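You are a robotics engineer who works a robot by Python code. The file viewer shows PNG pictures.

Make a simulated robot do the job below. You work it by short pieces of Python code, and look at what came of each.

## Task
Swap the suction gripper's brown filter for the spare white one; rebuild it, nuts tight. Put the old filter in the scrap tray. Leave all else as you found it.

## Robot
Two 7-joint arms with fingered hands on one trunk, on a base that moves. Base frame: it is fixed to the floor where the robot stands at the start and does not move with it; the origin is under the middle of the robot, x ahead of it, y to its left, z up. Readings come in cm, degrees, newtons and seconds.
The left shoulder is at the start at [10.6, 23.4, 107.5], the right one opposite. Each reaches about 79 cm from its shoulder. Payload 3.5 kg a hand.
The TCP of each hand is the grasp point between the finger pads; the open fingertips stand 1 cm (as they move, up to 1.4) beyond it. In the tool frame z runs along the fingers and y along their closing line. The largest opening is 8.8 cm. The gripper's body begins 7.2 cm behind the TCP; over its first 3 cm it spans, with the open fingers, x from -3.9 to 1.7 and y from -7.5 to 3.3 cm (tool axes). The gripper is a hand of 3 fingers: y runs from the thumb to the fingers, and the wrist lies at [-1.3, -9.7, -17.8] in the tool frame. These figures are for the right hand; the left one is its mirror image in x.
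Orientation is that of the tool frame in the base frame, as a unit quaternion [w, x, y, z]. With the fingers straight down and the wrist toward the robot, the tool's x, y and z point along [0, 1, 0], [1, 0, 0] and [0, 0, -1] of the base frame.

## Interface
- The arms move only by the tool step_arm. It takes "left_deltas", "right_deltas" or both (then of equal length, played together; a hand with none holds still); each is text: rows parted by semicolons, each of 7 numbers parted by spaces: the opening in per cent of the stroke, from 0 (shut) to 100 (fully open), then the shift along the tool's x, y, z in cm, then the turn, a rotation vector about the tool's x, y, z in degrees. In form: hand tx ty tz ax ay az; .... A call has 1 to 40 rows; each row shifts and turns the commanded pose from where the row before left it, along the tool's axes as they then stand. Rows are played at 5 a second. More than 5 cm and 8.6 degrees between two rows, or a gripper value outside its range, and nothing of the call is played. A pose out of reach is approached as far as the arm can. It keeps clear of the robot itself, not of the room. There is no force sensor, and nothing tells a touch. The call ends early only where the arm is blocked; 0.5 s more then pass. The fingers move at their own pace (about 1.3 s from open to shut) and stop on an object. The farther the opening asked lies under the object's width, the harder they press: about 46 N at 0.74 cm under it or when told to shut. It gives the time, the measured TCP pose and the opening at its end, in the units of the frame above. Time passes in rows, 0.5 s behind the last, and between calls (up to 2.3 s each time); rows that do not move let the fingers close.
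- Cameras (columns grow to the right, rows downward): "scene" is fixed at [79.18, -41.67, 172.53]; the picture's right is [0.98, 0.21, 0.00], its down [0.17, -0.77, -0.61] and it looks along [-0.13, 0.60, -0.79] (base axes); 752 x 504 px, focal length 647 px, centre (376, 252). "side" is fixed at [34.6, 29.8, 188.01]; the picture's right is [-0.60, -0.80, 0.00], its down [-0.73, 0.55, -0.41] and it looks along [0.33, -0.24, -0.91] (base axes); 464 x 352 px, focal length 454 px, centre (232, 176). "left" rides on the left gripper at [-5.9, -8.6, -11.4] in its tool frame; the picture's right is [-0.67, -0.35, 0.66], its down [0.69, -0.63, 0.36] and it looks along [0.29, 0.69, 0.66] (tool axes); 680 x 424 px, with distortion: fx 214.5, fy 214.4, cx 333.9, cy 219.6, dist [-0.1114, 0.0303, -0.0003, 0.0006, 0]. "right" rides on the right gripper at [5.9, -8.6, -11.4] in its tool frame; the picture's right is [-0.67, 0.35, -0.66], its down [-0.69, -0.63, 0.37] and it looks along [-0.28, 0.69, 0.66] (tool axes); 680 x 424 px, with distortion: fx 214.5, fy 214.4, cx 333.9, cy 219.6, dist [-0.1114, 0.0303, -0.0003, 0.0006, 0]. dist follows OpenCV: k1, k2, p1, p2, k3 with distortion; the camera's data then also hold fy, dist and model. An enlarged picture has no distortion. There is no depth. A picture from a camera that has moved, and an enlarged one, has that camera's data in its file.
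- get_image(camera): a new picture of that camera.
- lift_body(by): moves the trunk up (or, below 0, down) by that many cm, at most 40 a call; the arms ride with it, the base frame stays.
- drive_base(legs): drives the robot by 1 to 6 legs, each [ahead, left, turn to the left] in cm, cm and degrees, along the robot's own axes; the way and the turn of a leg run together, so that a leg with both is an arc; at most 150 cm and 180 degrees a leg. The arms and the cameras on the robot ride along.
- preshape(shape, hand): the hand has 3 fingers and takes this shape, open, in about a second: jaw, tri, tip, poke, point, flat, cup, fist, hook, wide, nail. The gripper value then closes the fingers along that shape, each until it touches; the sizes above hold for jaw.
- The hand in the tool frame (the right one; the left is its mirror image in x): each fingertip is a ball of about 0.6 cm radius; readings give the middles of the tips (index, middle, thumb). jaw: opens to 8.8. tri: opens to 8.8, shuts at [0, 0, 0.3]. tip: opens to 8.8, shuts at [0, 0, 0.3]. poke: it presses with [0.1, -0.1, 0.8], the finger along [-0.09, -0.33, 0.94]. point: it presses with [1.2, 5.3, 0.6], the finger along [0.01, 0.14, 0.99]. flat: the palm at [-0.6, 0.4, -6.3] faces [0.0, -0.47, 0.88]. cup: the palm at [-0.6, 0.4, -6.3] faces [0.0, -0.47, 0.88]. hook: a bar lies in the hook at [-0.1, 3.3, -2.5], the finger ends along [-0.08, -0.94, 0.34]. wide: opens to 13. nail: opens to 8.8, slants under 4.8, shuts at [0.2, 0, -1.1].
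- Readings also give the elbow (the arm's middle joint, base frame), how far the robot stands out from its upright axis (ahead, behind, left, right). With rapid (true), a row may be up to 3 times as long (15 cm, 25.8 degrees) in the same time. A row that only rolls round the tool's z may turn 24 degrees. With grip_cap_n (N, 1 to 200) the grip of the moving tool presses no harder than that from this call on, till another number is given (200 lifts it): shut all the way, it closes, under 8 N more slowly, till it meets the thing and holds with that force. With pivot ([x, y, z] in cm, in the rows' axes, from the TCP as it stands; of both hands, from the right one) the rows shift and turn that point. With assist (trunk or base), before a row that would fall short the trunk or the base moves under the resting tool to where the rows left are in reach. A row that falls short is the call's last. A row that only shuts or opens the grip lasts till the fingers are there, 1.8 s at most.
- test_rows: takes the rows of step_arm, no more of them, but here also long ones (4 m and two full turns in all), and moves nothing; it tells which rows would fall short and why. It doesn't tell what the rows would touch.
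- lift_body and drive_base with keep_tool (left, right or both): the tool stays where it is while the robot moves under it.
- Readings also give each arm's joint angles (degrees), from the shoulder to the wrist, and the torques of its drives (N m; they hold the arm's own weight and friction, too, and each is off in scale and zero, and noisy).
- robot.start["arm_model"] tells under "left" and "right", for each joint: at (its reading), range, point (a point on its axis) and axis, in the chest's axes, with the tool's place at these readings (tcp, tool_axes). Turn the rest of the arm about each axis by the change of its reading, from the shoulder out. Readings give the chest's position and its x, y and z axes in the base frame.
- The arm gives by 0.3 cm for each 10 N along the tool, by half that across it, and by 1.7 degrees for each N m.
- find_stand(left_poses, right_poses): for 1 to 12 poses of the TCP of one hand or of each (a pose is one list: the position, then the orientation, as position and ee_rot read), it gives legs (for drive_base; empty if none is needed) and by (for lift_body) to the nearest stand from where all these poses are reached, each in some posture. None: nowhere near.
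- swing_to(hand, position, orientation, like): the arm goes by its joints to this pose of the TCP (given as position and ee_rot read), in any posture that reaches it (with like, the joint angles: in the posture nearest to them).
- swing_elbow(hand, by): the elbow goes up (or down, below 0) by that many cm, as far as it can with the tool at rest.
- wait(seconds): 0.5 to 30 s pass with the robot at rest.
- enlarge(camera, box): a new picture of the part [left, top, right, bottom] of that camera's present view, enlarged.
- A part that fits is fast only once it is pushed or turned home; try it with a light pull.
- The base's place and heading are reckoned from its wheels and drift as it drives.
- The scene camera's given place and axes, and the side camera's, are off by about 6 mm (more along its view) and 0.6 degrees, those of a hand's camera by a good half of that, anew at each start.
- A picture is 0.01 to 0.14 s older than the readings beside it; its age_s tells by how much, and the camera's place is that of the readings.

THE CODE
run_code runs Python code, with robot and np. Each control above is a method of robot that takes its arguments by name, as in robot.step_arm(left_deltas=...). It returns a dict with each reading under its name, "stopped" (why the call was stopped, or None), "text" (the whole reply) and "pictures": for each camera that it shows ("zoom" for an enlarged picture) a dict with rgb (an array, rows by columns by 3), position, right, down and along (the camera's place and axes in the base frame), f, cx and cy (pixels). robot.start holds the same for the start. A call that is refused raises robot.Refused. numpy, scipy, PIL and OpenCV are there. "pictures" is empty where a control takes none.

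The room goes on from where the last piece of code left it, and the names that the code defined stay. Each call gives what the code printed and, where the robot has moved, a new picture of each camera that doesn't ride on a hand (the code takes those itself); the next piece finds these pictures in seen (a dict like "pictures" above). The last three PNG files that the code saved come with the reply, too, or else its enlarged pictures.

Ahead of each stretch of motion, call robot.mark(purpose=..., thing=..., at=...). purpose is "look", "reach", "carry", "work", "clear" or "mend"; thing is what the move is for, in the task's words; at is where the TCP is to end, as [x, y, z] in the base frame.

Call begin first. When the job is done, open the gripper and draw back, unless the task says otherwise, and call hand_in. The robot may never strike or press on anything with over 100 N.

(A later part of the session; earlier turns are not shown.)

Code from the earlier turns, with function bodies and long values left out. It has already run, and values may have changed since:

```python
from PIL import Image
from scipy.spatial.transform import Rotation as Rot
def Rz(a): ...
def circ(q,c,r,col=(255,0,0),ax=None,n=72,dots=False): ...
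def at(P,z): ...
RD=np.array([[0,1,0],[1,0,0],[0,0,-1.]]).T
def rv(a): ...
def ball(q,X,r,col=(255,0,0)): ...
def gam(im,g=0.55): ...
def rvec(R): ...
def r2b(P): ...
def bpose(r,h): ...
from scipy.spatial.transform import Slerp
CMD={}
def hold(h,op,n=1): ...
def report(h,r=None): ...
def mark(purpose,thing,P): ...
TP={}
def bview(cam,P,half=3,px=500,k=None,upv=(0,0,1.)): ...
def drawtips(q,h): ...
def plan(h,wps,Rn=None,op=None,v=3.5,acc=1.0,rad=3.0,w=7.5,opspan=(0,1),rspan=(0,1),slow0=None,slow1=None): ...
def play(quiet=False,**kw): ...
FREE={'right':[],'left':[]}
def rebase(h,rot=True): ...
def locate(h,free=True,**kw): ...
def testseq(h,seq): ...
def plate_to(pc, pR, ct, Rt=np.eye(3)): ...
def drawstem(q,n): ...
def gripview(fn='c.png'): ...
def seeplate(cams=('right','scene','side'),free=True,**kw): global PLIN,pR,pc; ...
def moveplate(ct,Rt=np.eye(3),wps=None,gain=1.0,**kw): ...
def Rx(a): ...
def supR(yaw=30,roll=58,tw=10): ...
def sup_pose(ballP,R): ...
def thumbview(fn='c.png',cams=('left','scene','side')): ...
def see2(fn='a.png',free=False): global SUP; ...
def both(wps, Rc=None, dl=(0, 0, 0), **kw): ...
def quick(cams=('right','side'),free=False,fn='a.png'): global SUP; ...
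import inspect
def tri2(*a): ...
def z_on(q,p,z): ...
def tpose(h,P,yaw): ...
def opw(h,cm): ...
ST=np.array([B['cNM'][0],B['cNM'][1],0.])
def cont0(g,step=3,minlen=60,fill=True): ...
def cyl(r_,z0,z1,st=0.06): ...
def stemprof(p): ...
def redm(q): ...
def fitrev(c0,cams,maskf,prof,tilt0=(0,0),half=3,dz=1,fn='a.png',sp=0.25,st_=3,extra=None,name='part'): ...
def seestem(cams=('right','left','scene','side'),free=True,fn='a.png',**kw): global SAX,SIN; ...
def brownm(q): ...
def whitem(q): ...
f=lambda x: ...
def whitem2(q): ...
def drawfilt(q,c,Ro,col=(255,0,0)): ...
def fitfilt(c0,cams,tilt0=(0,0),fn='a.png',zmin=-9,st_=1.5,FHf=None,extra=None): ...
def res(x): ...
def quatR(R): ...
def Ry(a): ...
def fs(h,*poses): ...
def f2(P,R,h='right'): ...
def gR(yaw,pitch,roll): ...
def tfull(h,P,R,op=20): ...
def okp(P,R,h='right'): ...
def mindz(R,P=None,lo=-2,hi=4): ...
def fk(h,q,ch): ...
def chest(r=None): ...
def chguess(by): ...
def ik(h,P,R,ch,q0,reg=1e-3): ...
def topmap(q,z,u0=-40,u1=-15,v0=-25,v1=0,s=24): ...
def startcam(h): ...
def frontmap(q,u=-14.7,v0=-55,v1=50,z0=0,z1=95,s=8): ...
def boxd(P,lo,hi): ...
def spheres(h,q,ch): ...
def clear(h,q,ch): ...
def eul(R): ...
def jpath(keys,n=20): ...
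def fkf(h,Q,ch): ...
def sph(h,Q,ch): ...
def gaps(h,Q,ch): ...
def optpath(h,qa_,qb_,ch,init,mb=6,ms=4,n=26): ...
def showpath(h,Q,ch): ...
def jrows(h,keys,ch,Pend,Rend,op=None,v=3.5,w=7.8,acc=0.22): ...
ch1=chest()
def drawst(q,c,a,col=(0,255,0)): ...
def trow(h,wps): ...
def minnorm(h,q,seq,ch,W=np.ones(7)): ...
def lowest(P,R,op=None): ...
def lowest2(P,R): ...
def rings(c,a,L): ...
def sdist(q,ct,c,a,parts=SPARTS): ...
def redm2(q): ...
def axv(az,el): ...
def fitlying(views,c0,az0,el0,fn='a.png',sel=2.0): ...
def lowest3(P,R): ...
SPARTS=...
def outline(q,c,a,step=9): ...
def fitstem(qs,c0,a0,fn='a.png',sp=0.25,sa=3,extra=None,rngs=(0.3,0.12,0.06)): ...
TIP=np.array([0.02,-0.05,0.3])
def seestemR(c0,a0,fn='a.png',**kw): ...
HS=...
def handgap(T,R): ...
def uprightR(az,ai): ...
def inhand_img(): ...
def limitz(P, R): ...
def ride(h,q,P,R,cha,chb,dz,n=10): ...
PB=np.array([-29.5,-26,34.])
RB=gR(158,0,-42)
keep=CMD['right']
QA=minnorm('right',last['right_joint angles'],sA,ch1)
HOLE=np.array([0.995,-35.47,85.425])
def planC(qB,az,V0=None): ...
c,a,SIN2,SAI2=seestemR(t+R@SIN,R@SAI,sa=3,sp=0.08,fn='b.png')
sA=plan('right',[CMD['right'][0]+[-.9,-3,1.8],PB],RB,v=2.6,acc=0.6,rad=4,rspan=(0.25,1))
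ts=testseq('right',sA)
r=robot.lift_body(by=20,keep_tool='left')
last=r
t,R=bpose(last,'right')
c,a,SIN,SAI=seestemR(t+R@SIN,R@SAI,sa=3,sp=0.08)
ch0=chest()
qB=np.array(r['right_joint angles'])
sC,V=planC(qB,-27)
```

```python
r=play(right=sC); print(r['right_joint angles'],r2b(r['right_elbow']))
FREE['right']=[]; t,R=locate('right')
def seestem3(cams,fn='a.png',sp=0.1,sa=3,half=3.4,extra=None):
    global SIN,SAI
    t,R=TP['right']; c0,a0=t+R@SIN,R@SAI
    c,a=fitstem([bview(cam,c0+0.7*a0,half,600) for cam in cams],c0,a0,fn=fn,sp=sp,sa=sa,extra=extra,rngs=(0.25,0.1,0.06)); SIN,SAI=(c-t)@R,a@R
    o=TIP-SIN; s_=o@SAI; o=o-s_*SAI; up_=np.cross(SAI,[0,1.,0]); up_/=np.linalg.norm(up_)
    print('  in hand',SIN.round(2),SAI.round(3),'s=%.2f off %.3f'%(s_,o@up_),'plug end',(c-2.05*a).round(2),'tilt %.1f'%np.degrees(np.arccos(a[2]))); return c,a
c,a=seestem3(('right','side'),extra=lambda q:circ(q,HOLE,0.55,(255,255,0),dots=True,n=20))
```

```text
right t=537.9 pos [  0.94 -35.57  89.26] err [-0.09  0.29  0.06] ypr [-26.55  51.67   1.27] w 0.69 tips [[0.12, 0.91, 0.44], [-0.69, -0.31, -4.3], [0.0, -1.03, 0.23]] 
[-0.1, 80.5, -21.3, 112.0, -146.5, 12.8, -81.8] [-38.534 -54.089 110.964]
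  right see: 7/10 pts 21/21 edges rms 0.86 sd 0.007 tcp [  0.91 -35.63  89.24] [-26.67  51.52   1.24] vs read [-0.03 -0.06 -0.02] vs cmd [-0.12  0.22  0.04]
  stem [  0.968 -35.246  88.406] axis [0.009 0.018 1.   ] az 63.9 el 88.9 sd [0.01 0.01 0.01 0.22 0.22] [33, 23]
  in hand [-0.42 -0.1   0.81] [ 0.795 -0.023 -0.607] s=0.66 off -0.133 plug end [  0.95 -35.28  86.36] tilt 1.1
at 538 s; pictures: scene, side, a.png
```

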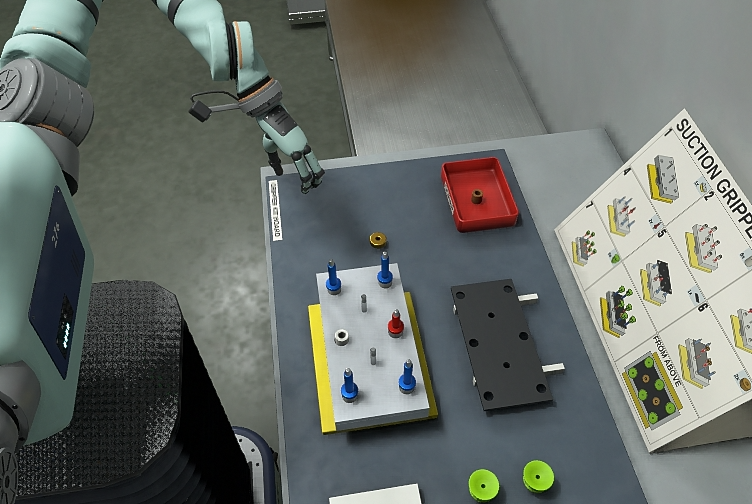

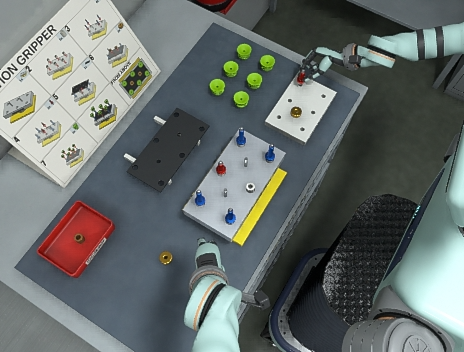

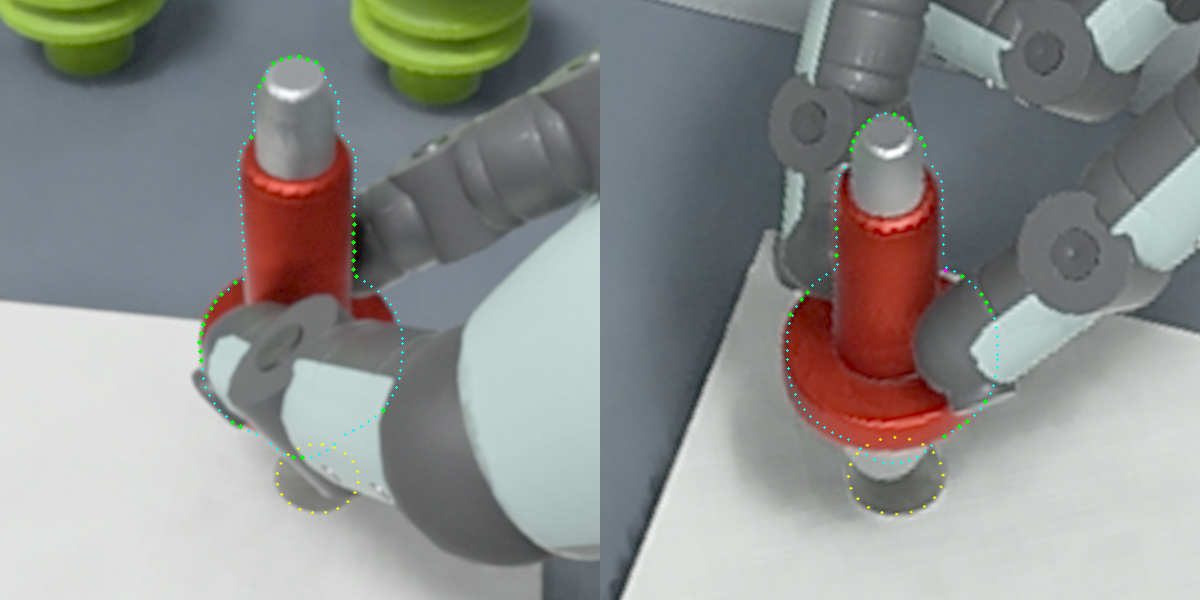

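```python
exec(inspect.getsource(fitstem).replace('gr[i]>0.025','gr[i]>0.011'))
locate('left')
c,a=seestem3(('right','side','left'),sp=0.15,extra=lambda q:circ(q,HOLE,0.55,(255,255,0),dots=True,n=20))
```

```text
left see: 4/4 pts 12/14 edges rms 0.20 sd 0.063 tcp [ -8.14  21.97 102.9 ] [-45.03  -0.06  -0.06] vs read [-0.02 -0.03 -0.11] vs cmd [-0.14 -0.03 -0.1 ]
  stem [  1.007 -35.242  88.374] axis [0.002 0.012 1.   ] az 82.5 el 89.3 sd [0.01 0.01 0.01 0.21 0.18] [26, 28, 30]
  in hand [-0.43 -0.07  0.84] [ 0.79  -0.027 -0.613] s=0.69 off -0.149 plug end [  1.   -35.27  86.32] tilt 0.7
at 538 s; pictures: a.png
```

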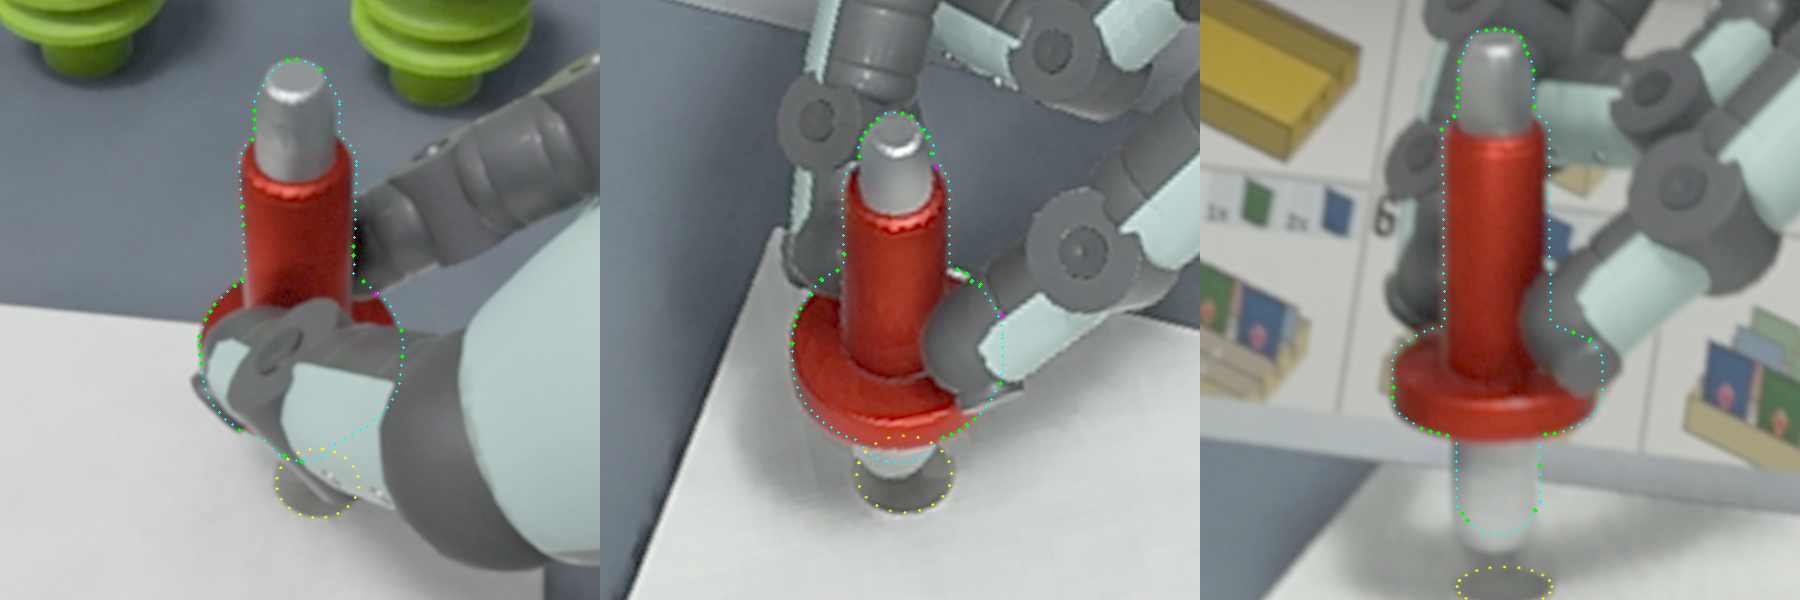

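```python
SPARTS[3]=[(0.5,-0.5),(0.5,-1.95),(0.33,-2.3)]
t0=CMD['right'][0]; d=np.array([-0.03,-0.2,0])
r=play(right=plan('right',[t0+d+[0,0,-0.25],t0+d+[0,0,-2.25]],v=0.55,acc=0.4,rad=0.2))
t,R=locate('right',free=False)
c,a=seestem3(('right','side','left'),sp=0.15,extra=lambda q:circ(q,HOLE,0.55,(255,255,0),dots=True,n=20))
```

```text
right t=539.3 pos [  0.8  -35.9   86.97] err [-0.2   0.16  0.02] ypr [-26.74  51.59   1.27] w 0.69 tips [[0.09, 0.86, 0.34], [-0.69, -0.31, -4.3], [0.0, -1.03, 0.23]] 
  right see: 6/8 pts 23/23 edges rms 0.83 sd 0.006 tcp [  0.9  -35.87  87.07] [-26.65  51.52   1.33] vs read [0.1  0.03 0.11] vs cmd [-0.1   0.19  0.12]
  stem [  0.965 -35.468  86.202] axis [0.007 0.007 1.   ] az 46.7 el 89.4 sd [0.01 0.01 0.01 0.21 0.16] [30, 33, 19]
  in hand [-0.44 -0.1   0.84] [ 0.789 -0.022 -0.614] s=0.70 off -0.143 plug end [  0.95 -35.48  84.15] tilt 0.6
at 539 s; pictures: scene, side, a.png
```

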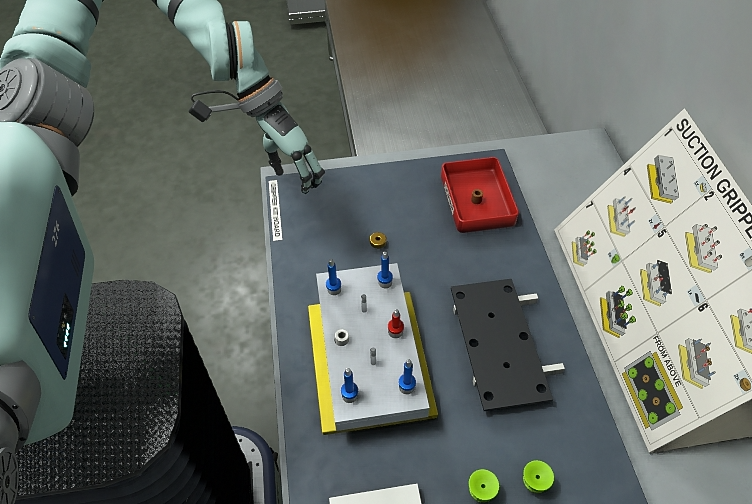

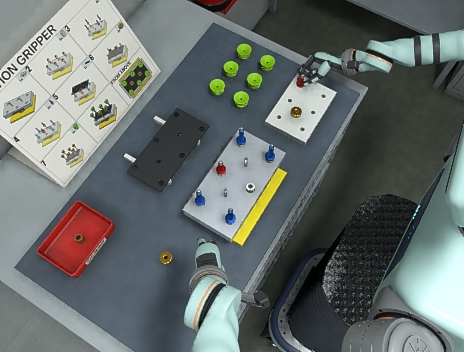

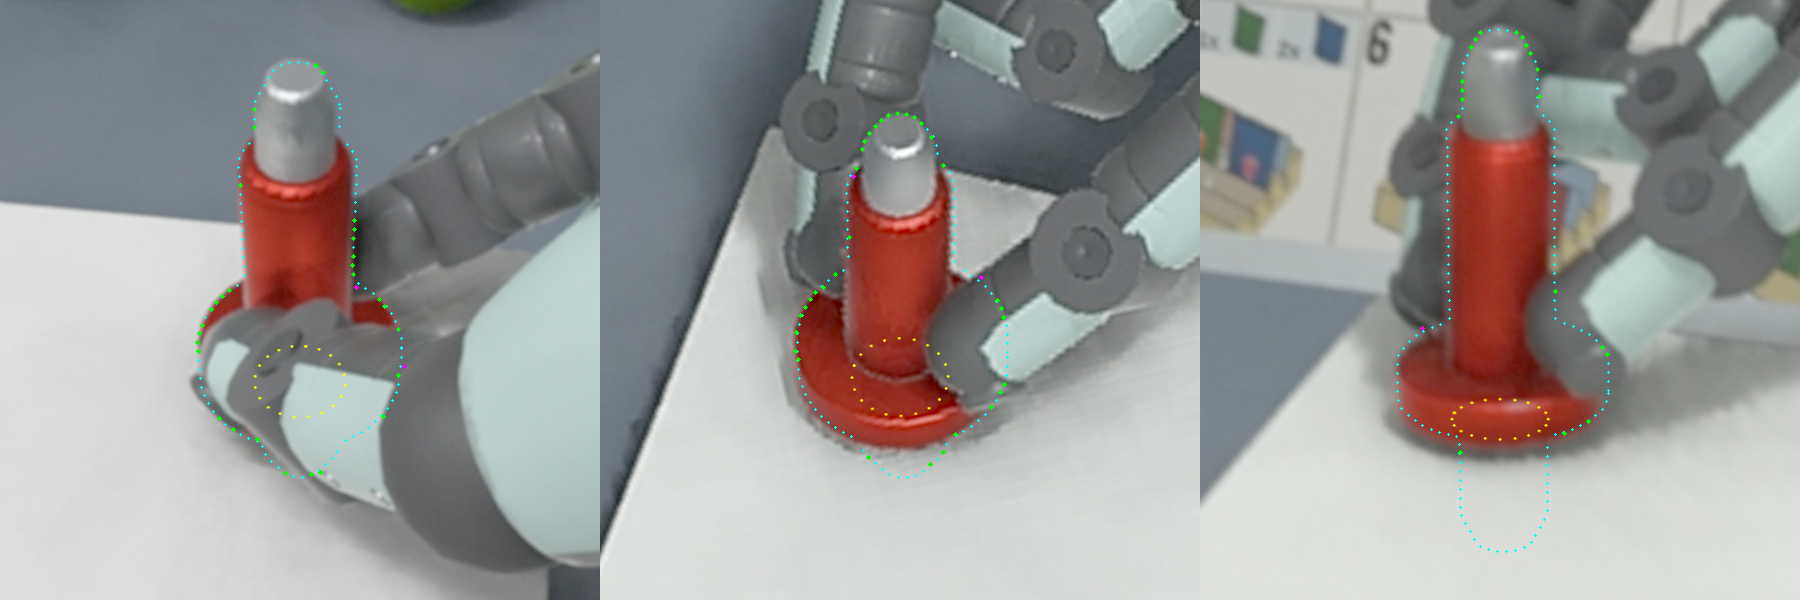

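```python
rebase('right'); qn=np.array(last['right_joint angles']); print(qn)
def leanR(yaw,roll): return Rz(yaw)@Rx(roll)@RD
def aboutseq(h,pt,Pa,Pb,Rn,op,w=7.5):
    R0=CMD[h][1]; ang=np.degrees(np.linalg.norm(rvec(R0.T@Rn))); n=int(np.ceil(ang/w))+3; ramp=np.minimum(1,np.minimum(np.arange(1,n+1),np.arange(n,0,-1))/2.5); f=np.cumsum(ramp)/ramp.sum(); sl_=Slerp([0,1],Rot.from_matrix([R0,Rn]))
    return [(op,Pa+(Pb-Pa)*g-sl_(g).as_matrix()@pt,sl_(g).as_matrix()) for g in f]
keep=CMD['right']; Pa=keep[0]+keep[1]@TIP; Pb=at(HOLE,86.9)
for yaw,roll in[(-27,20),(-10,20),(0,20),(10,10),(25,0),(0,0),(-20,0)]:
    R=leanR(yaw,roll); s1=aboutseq('right',TIP,Pa,Pb,R,30); CMD['right']=s1[-1][1:]
    Rf=leanR(-5,roll); s2=plan('right',[at(CMD['right'][0],103),at(ST,103),at(ST,93.9)],Rf,v=3.5,rad=[8,3]); CMD['right']=keep
    Q=minnorm('right',qn,s1+s2,ch0); print(yaw,roll,'hand gap %.1f'%handgap(at(ST,93.9)-Rf@TIP,Rf)[0],Q[len(s1)-1].round(0),Q[-1].round(0),'el',fk('right',Q[-1],ch0)[2][3].round(0),'\n    ',testseq('right',(s1+s2)[:40])[:200])
```

```text
[   0.    76.6  -22.2  109.  -142.9   11.8  -88.5]
-27 20 hand gap 1.5 [  20.   81.  -35.  118. -161.   57. -103.] [  69.   38.  -70.  127. -183.  106. -103.] el [-12. -35. 108.] 
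     every row is in reach
-10 20 hand gap 1.5 [  31.   88.  -50.  113. -139.   34. -116.] [  73.   40.  -75.  127. -179.  102.  -97.] el [-12. -35. 111.] 
     every row is in reach
0 20 hand gap 1.5 [  51.   92.  -75.  109. -119.   19. -131.] [  83.   42.  -84.  127. -174.   95.  -86.] el [-11. -34. 115.] 
     every row is in reach
10 10 hand gap 2.1 [  59.   91.  -81.  110. -121.   25. -143.] [  91.   37.  -88.  123. -168.  101.  -91.] el [ -9. -31. 118.] 
     every row is in reach
25 0 hand gap 2.4 [  83.   89. -110.  110. -121.   18. -151.] [ 110.   30. -103.  118. -150.   92.  -82.] el [ -9. -25. 127.] 
     every row is in reach
0 0 hand gap 2.4 [  40.   85.  -55.  117. -152.   54. -132.] [  85.   30.  -80.  118. -177.  122. -113.] el [ -9. -29. 114.] 
     every row is in reach
-20 0 hand gap 2.4 [  37.   79.  -50.  119. -167.   78. -121.] [  81.   30.  -77.  118. -182.  125. -118.] el [-10. -29. 113.] 
     every row is in reach
at 539 s; pictures: scene, side
```

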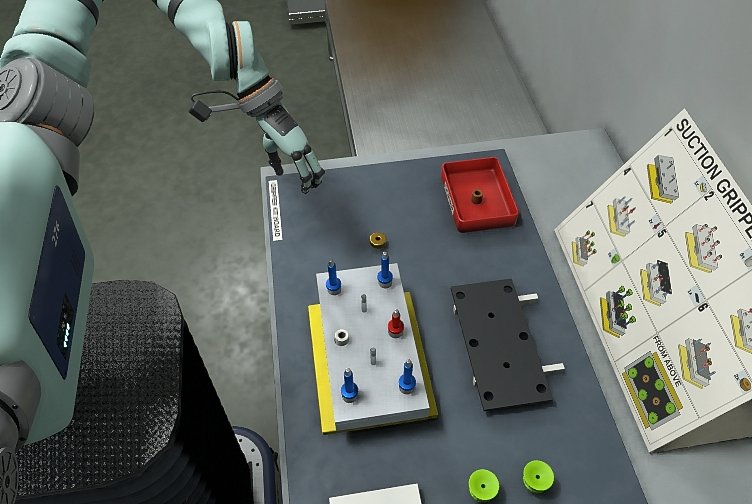

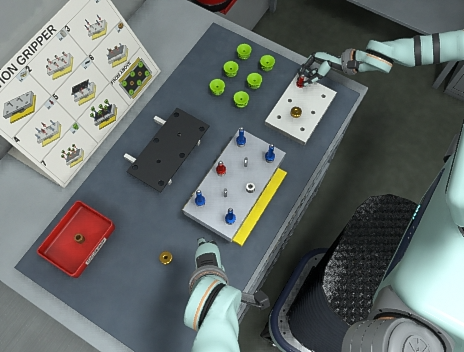

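```python
RN=leanR(24,3); TIP=np.array([0.04,-0.1,0.32])
mark('reach','near red stem',at(HOLE,87.2))
s1=aboutseq('right',TIP,CMD['right'][0]+CMD['right'][1]@TIP,at(HOLE,86.9),RN,30)
r=play(right=hold('right',30)+s1); print(r['right_joint angles'],r2b(r['right_elbow']))
FREE['right']=[]; t,R=locate('right')
SIN=(at(HOLE,85.95)-t)@R; SAI=np.array([0,0,1.])@R
SPARTS_ALL=list(SPARTS); SPARTS=SPARTS_ALL[:3]
def seestem3(cams,fn='a.png',sp=0.1,sa=3,half=3.4,extra=None):
    global SIN,SAI
    t,R=TP['right']; c0,a0=t+R@SIN,R@SAI
    c,a=fitstem([bview(cam,c0+0.7*a0,half,600) for cam in cams],c0,a0,fn=fn,sp=sp,sa=sa,extra=extra,rngs=(0.25,0.1,0.06)); SIN,SAI=(c-t)@R,a@R
    o=TIP-SIN; s_=o@SAI; o=o-s_*SAI
    print('  in hand',SIN.round(2),SAI.round(3),'s=%.2f tips off'%s_,o.round(3),'plug end',(c-2.3*a).round(2),'tilt %.1f'%np.degrees(np.arccos(a[2]))); return c,a
c,a=seestem3(('right','side','left'),sp=0.15,extra=lambda q:drawtips(q,'right'))
```

```text
right t=543.4 pos [  1.13 -35.58  87.28] err [ 0.02 -0.1   0.06] ypr [23.55  2.81  0.17] w 2.41 tips [[0.02, 1.88, 0.36], [-0.76, -0.36, -3.94], [-0.01, -1.96, 0.29]] 
[100.8, 86.3, -132.5, 109.5, -122.5, 7.9, -137.1] [-24.841 -49.897 126.194]
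  right see: 6/7 pts 22/22 edges rms 0.73 sd 0.007 tcp [  1.18 -35.52  87.3 ] [23.61  2.93  0.27] vs read [0.05 0.07 0.02] vs cmd [ 0.07 -0.03  0.08]
  stem [  1.01  -35.428  85.929] axis [-0.006 -0.     1.   ] az -178.1 el 89.7 sd [0.01 0.01 0.01 0.19 0.2 ] [35, 39, 33]
  in hand [ 0.08 -0.11  1.38] [ 0.053 -0.01  -0.999] s=1.05 tips off [-0.092  0.021 -0.005] plug end [  1.02 -35.43  83.63] tilt 0.3
at 543 s; pictures: scene, side, a.png
```

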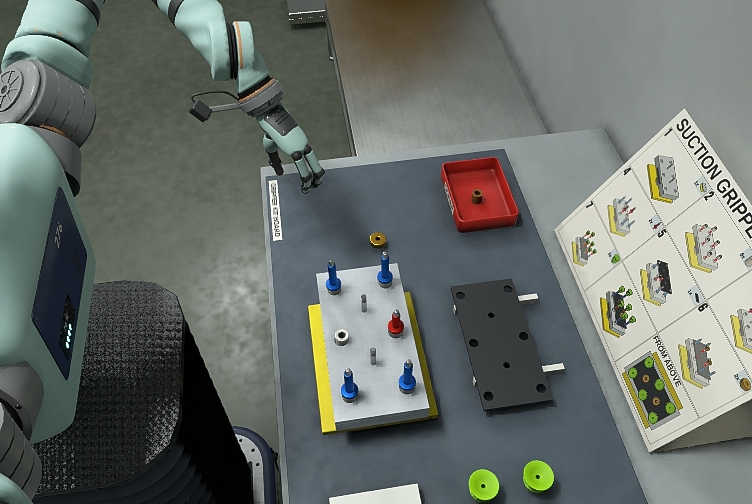

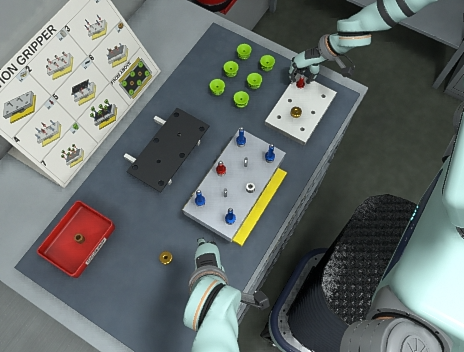

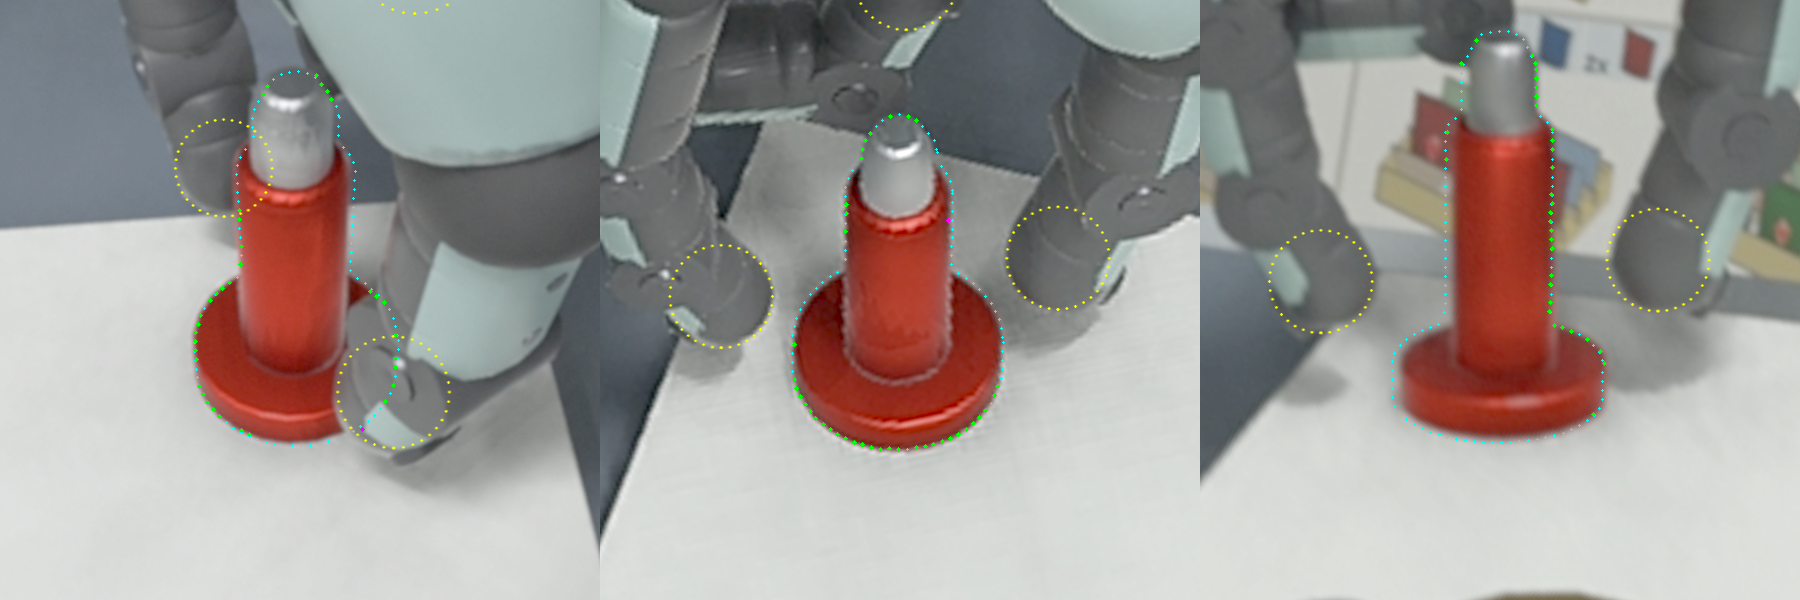

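```python
rebase('right'); t,R=CMD['right']; P=t+R@[0.09,0,0.15]
r=play(right=[(30,P,R),(0,P,R)],grip_cap_n=2)
t,R=locate('right',free=False); SIN=(c-t)@R
c,a=seestem3(('right','side','left'),sp=0.1,extra=lambda q:drawtips(q,'right'))
FC,FRo,fb=fitfilt(at(ST,92.3),('left','scene','side'),zmin=-1.3,fn='b.png')
```

```text
right t=544.8 pos [  1.07 -35.44  87.11] err [-0.06 -0.02 -0.05] ypr [23.55  3.01 -0.  ] w 1.02 tips [[0.1, 0.8, 0.3], [-0.73, -0.34, -4.23], [0.02, -1.2, 0.16]] 
  right see: 6/7 pts 22/22 edges rms 0.76 sd 0.007 tcp [  1.07 -35.42  87.17] [23.54  3.05  0.29] vs read [-0.    0.03  0.06] vs cmd [-0.06  0.01  0.01]
  stem [  0.973 -35.426  86.011] axis [-0.008  0.036  0.999] az 102.1 el 87.9 sd [0.01 0.01 0.01 0.21 0.2 ] [44, 38, 24]
  in hand [-0.03 -0.09  1.16] [ 0.089  0.002 -0.996] s=0.84 tips off [-0.006 -0.014 -0.001] plug end [  0.99 -35.51  83.71] tilt 2.1
  filter top [-3.919 -0.001 92.342] tilt [-0.5  1. ] dh 0.00 bottom [-3.958 -0.019 90.143] 51/52 sd [0.01 0.01 0.01 0.54 0.61 0.05]
at 545 s; pictures: scene, side, a.png, b.png
```

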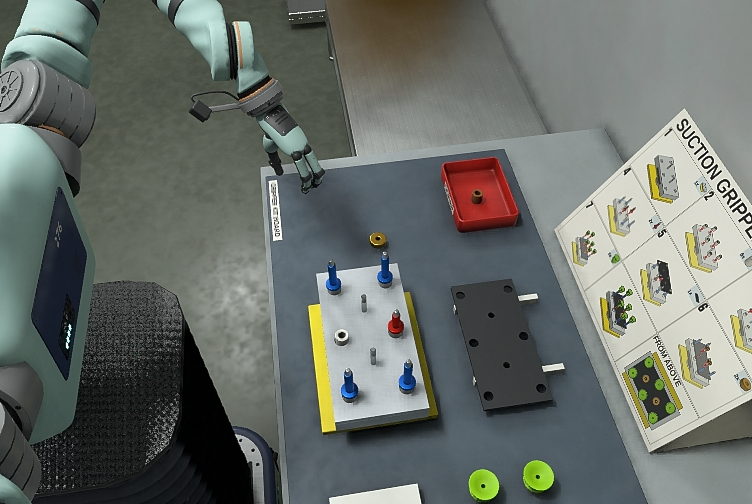

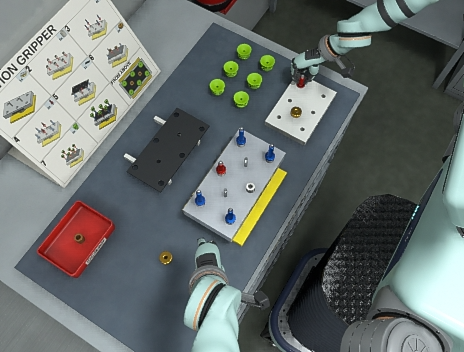

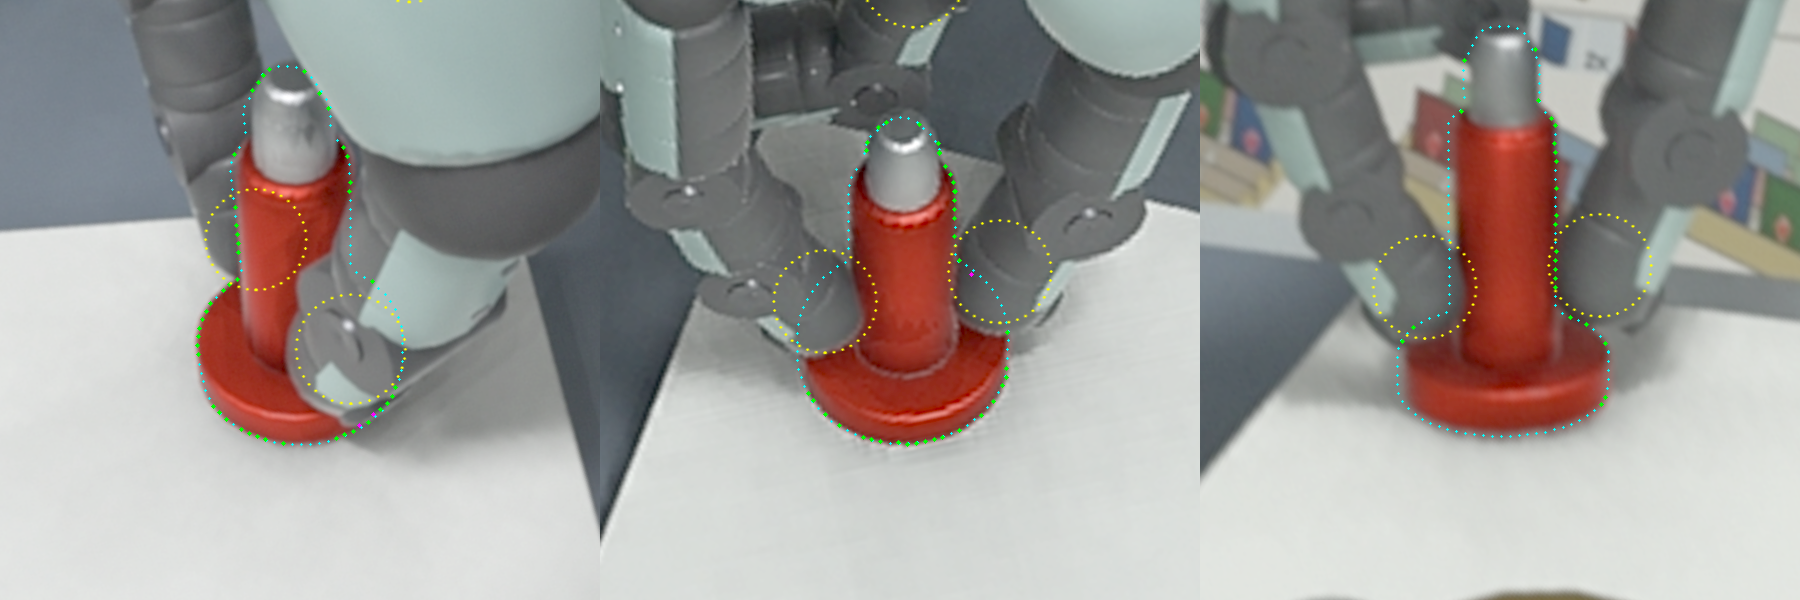

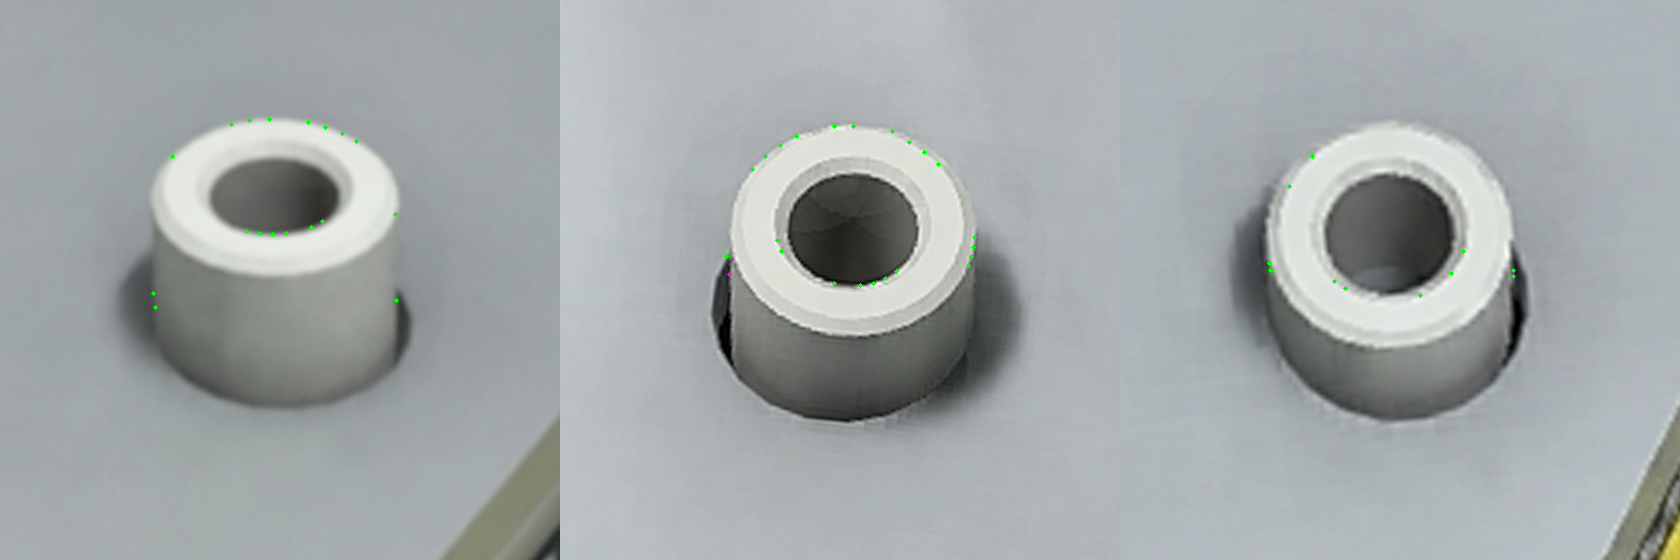

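```python
SPARTS=SPARTS_ALL
rebase('right'); t0=CMD['right'][0]; RF=uprightR(0,SAI); FT=np.array([-3.93,0.0,92.3]); PF=FT+[0,0,2.95]-RF@SIN
s=plan('right',[t0+[0,0,5],[-2,-17,103.5],at(PF,103.5),PF],RF,v=3.3,acc=0.6,rad=[2.5,6,3.5],slow0=(1.8,0.6),slow1=(1,0.8),rspan=(0.1,0.8))
print(len(s),testseq('right',s),[(x[1][1].round(1),x[1][2].round(1)) for x in s if -13<x[1][1]<-4])
mark('carry','near red stem',PF-[0,0,2.4])
r=play(right=s); print(r['right_joint angles'])
locate('right'); locate('left',quiet=True)
c,a=seestem3(('right','scene','side','left'),sp=0.12,extra=lambda q:circ(q,FT,0.62,(255,255,0),dots=True,n=20))
```

```text
23 every row is in reach [(np.float64(-10.3), np.float64(103.5)), (np.float64(-7.1), np.float64(103.5))]
right t=550.5 pos [-3.87 -0.16 96.37] err [-0.02 -0.09 -0.03] ypr [ 0.11  4.86 -0.16] w 0.0 tips [[0.24, 0.27, 0.32], [-0.64, -0.31, -4.12], [0.01, -0.65, 0.31]] 
[116.3, 35.1, -107.0, 124.2, -147.7, 79.6, -74.8]
  right see: 2/3 pts 23/23 edges rms 0.62 sd 0.017 tcp [-4.02 -0.1  96.29] [ 0.11  4.92 -0.16] vs read [-0.16  0.06 -0.08] vs cmd [-0.18 -0.03 -0.11]
  stem [-4.042 -0.072 95.101] axis [0.008 0.001 1.   ] az 4.2 el 89.5 sd [0.01 0.01 0.01 0.2  0.2 ] [22, 19, 21, 12]
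  in hand [-0.07 -0.02  1.19] [ 0.086  0.011 -0.996] s=0.88 tips off [ 0.034 -0.086  0.002] plug end [-4.06 -0.07 92.8 ] tilt 0.5
at 576 s; pictures: scene, side
```

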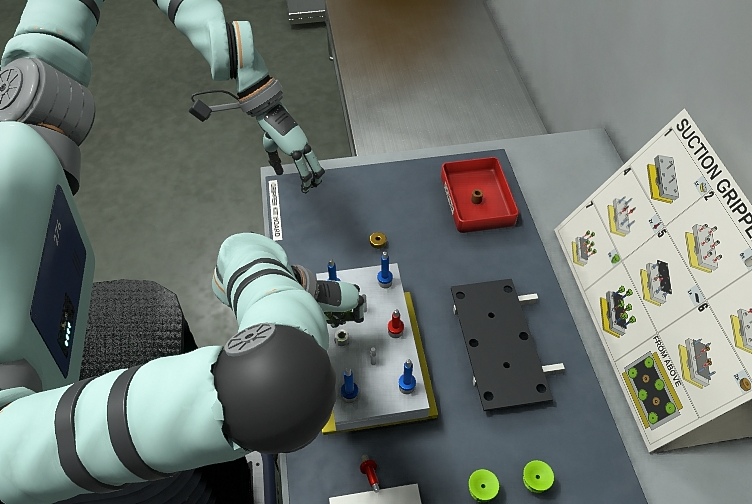

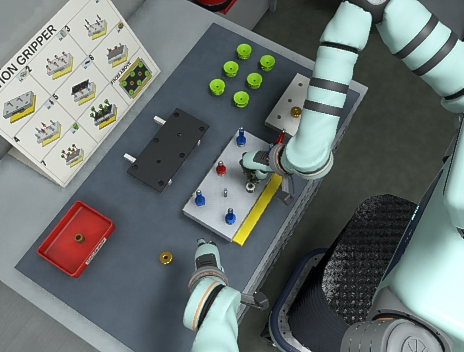

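```python
ims=[]; QS=[]
for cam in('scene','side','left'):
    q=bview(cam,[-3,-18.5,85],5,600); QS.append(dict(q)); ims.append(gam(q['rgb'],.7))
Image.fromarray(np.hstack(ims)).save('a.png')
r=robot.get_image(camera='right'); Image.fromarray(gam(np.asarray(r['pictures']['right']['rgb']),.7)).save('b.png')
```

```text
at 581 s; pictures: a.png, b.png
```

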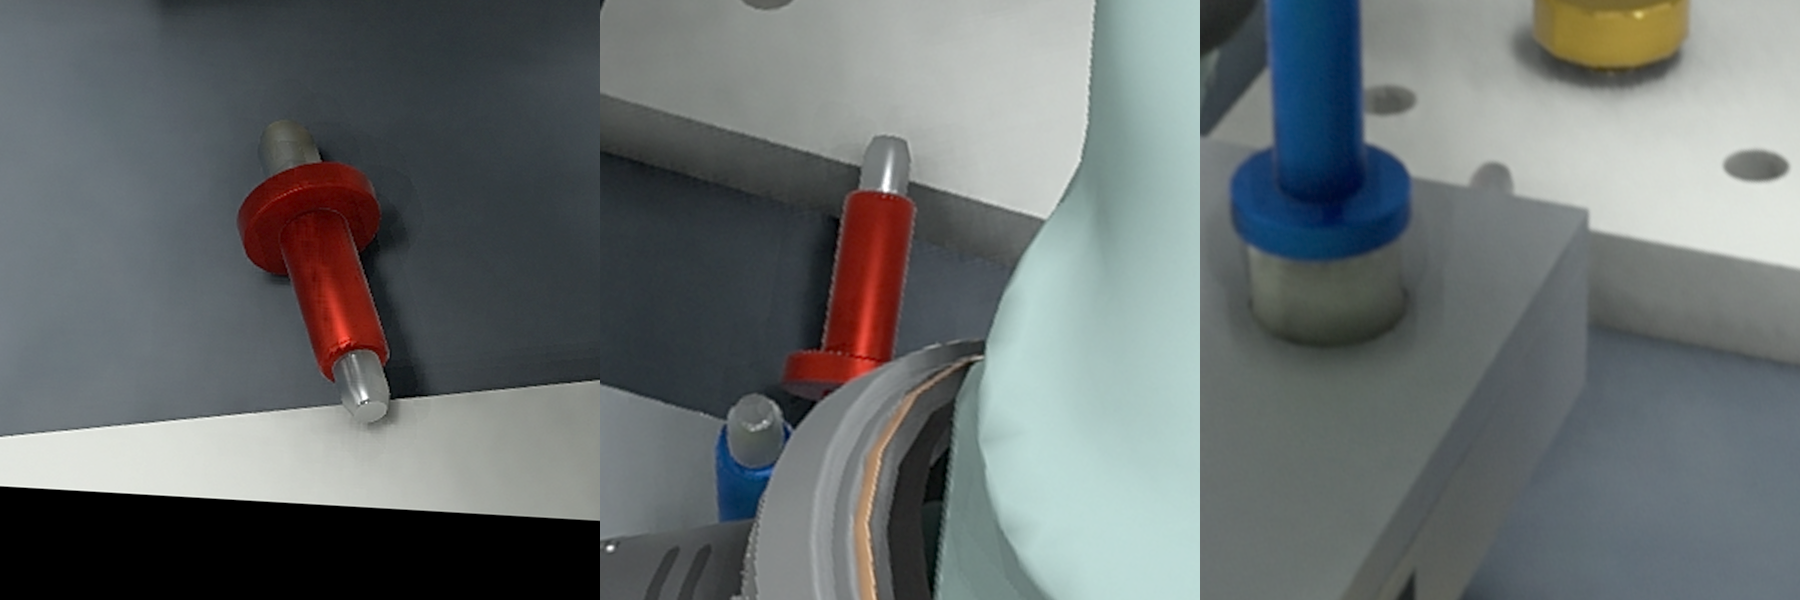

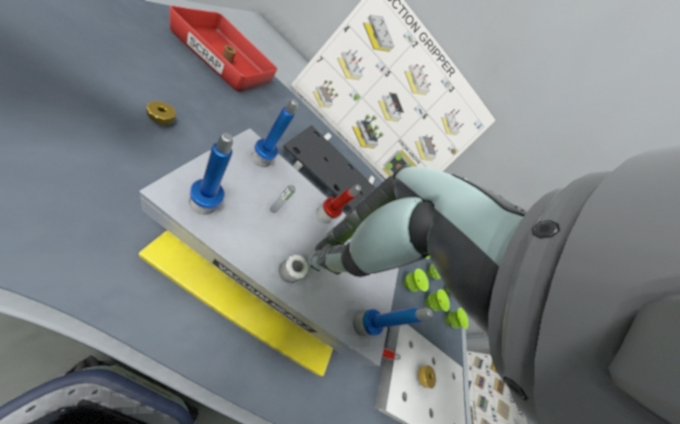

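```python
X1,e=tri2((QS[0],(371,410)),(QS[1],(888-600,138))); X0,e0=tri2((QS[0],(310,232)),(QS[1],(853-600,362))); print(X1,e,X0,e0)
a0=(X1-X0)/np.linalg.norm(X1-X0)
c,a=fitstem(QS[:2],X0,a0,sp=0.3,sa=5)
c2,a2=fitstem([bview(cam,c+a,4,600) for cam in('scene','side')],c,a,sp=0.3,sa=5,fn='b.png')
```

```text
[ -2.043 -20.844  86.021] [array([ 1.3, -0.4]), array([1.3, 0.2])] [ -2.65  -17.244  84.81 ] [array([ 3.4, -0.9]), array([3.5, 0.6])]
  stem [ -2.644 -17.214  84.711] axis [ 0.152 -0.933  0.325] az -80.8 el 19.0 sd [0.01 0.01 0.02 0.46 0.18] [51, 28]
  stem [ -2.644 -17.208  84.722] axis [ 0.152 -0.935  0.32 ] az -80.8 el 18.6 sd [0.01 0.01 0.02 0.43 0.17] [65, 45]
at 583 s; pictures: a.png, b.png
```

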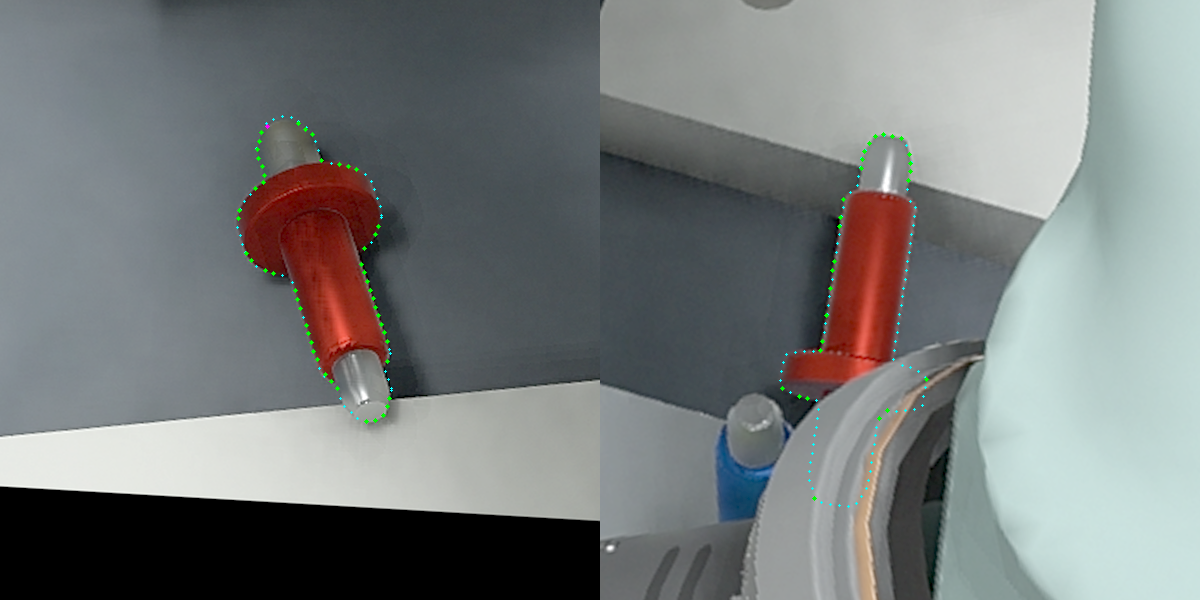

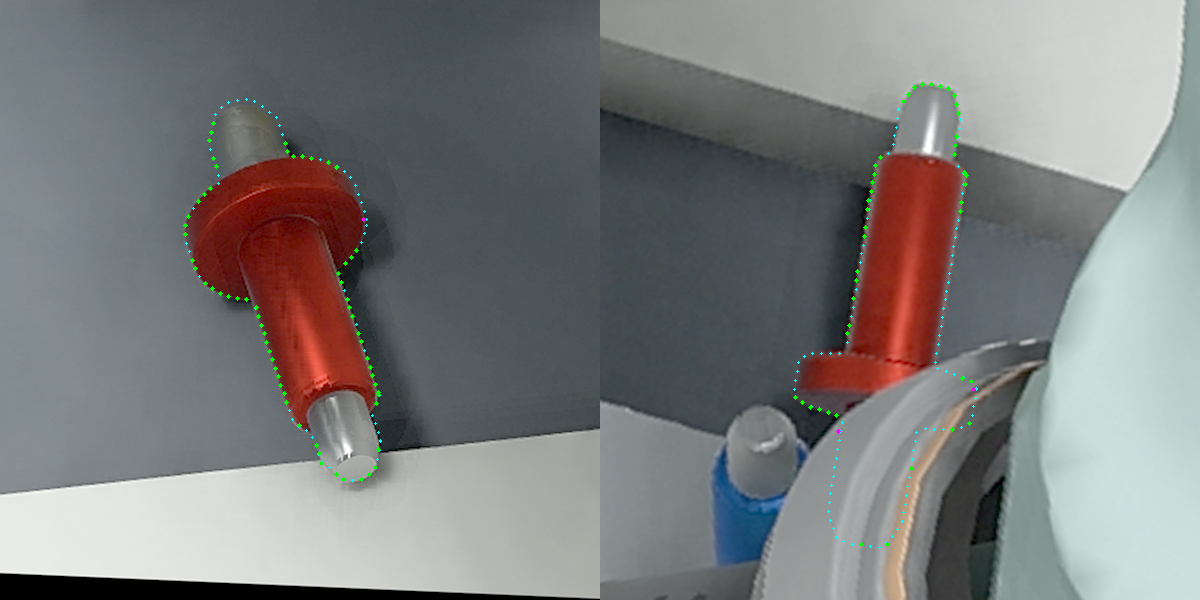

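```python
SC,SA=c2,a2
HS[6]=([-1.1,2.8,-3.3],.9); HS.append(([-.9,.4,-3.1],.75))
def pickgap(T,R):
    best=(9,'')
    for X,r_ in HS:
        P=T+R@np.array(X,float)
        best=min(best,(boxd(P,[-8.5,-38.5,83],[3.5,-20.5,85.43])-r_,'holder'+str(np.round(X))),(P[2]-83.42-r_,'mat'),(np.hypot(max(0,np.hypot(P[0]+2.34,P[1]+26.49)-1.5),max(0,P[2]-87.06))-r_,'nut'))
    return best
yawS=np.degrees(np.arctan2(SA[1],SA[0]))+90; print(yawS)
for roll in(38,42,46,50):
    R=leanR(yawS,roll); T=SC+0.7*SA-R@TIP; si,ai=(SC-T)@R,SA@R
    print(roll,'pick',pickgap(T,R),'at filter',[(az,round(handgap(np.array([-3.95,0,93.0])-uprightR(az,ai)@si,uprightR(az,ai))[0],1)) for az in(0,-10,-20,-30)])
R=leanR(yawS,44); T=SC+0.7*SA-R@TIP; si,ai=(SC-T)@R,SA@R
rebase('right'); keep=CMD['right']; t0=keep[0]
s=plan('right',[at(t0,101.5),at(T,101.5)+[0,-1,0],T+[0,-0.6,1.8]],R,op=27,v=3.3,acc=0.6,rad=[2,5],rspan=(0.2,0.9),opspan=(0,0.6))
print(len(s),testseq('right',s),min(handgap(x[1],x[2]) for x in s)); Q=minnorm('right',last['right_joint angles'],s,ch0); print(Q[-1].round(0))
for az in(0,-10,-20):
    Rf=uprightR(az,ai); CMD['right']=s[-1][1:]; Pf=np.array([-3.95,0,93.0])-Rf@si
    s2=plan('right',[at(T,103.5),at(Pf,103.5),Pf],Rf,v=3.3,rad=3); CMD['right']=keep; print(az,minnorm('right',Q[-1],s2,ch0)[-1].round(0),testseq('right',(s+s2)[-40:] if False else s[::2]+s2))
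```

```text
9.215163289699873
38 pick (np.float64(0.76657078214795), 'holder[-1.  3. -3.]') at filter [(0, np.float64(1.7)), (-10, np.float64(2.2)), (-20, np.float64(2.2)), (-30, np.float64(2.0))]
42 pick (np.float64(0.5431337508503503), 'holder[-1.  3. -3.]') at filter [(0, np.float64(2.0)), (-10, np.float64(2.2)), (-20, np.float64(2.2)), (-30, np.float64(2.2))]
46 pick (np.float64(0.3103743025467821), 'holder[-1.  3. -3.]') at filter [(0, np.float64(2.2)), (-10, np.float64(2.2)), (-20, np.float64(2.2)), (-30, np.float64(2.2))]
50 pick (np.float64(0.06935885578091072), 'holder[-1.  3. -3.]') at filter [(0, np.float64(2.2)), (-10, np.float64(2.2)), (-20, np.float64(2.2)), (-30, np.float64(2.2))]
16 every row is in reach (np.float64(2.1332758716441638), '(-4, -9)[ 0. -1.  0.]')
[  56.   79.  -84.  116. -155.    4.  -78.]
0 [ 128.    9. -117.  103. -125.   89.  -98.] every row is in reach
-10 [ 126.    8. -116.   98. -120.   95.  -98.] every row is in reach
-20 [ 124.    6. -115.   92. -117.  101.  -98.] every row is in reach
at 587 s; pictures: scene, side
```

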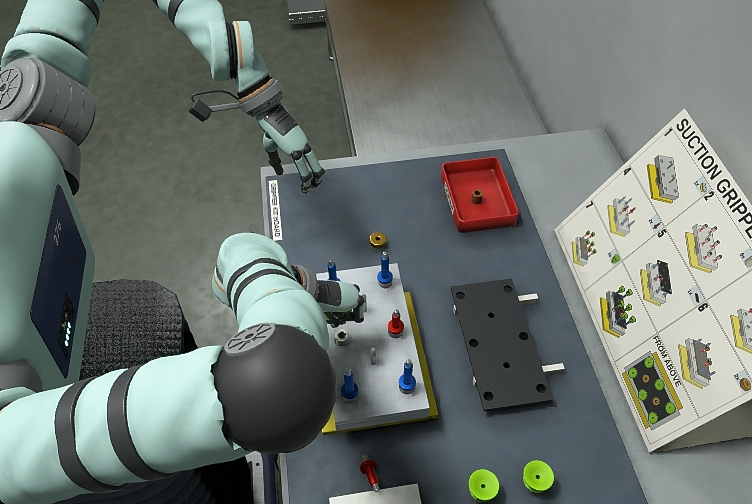

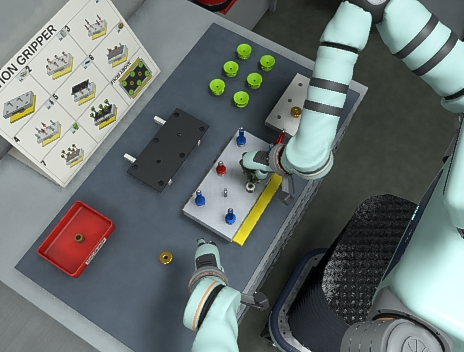

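```python
t,R=TP['right']; ims=[]; QH=[]
for cam in('scene','side','left'):
    q=bview(cam,t+R@[0,0.5,-2.5],4.5,620); QH.append(dict(q)); q['rgb']=gam(q['rgb'],.55); drawtips(q,'right')
    for X,r_ in[HS[6],HS[-1]]: ball(q,t+R@np.array(X),r_,(0,255,255))
    ball(q,t+R@[0.3,-0.09,-2.74],0.3,(255,0,0))
    ims.append(q['rgb'])
Image.fromarray(np.hstack(ims)).save('a.png')
```

```text
at 590 s; pictures: a.png
```

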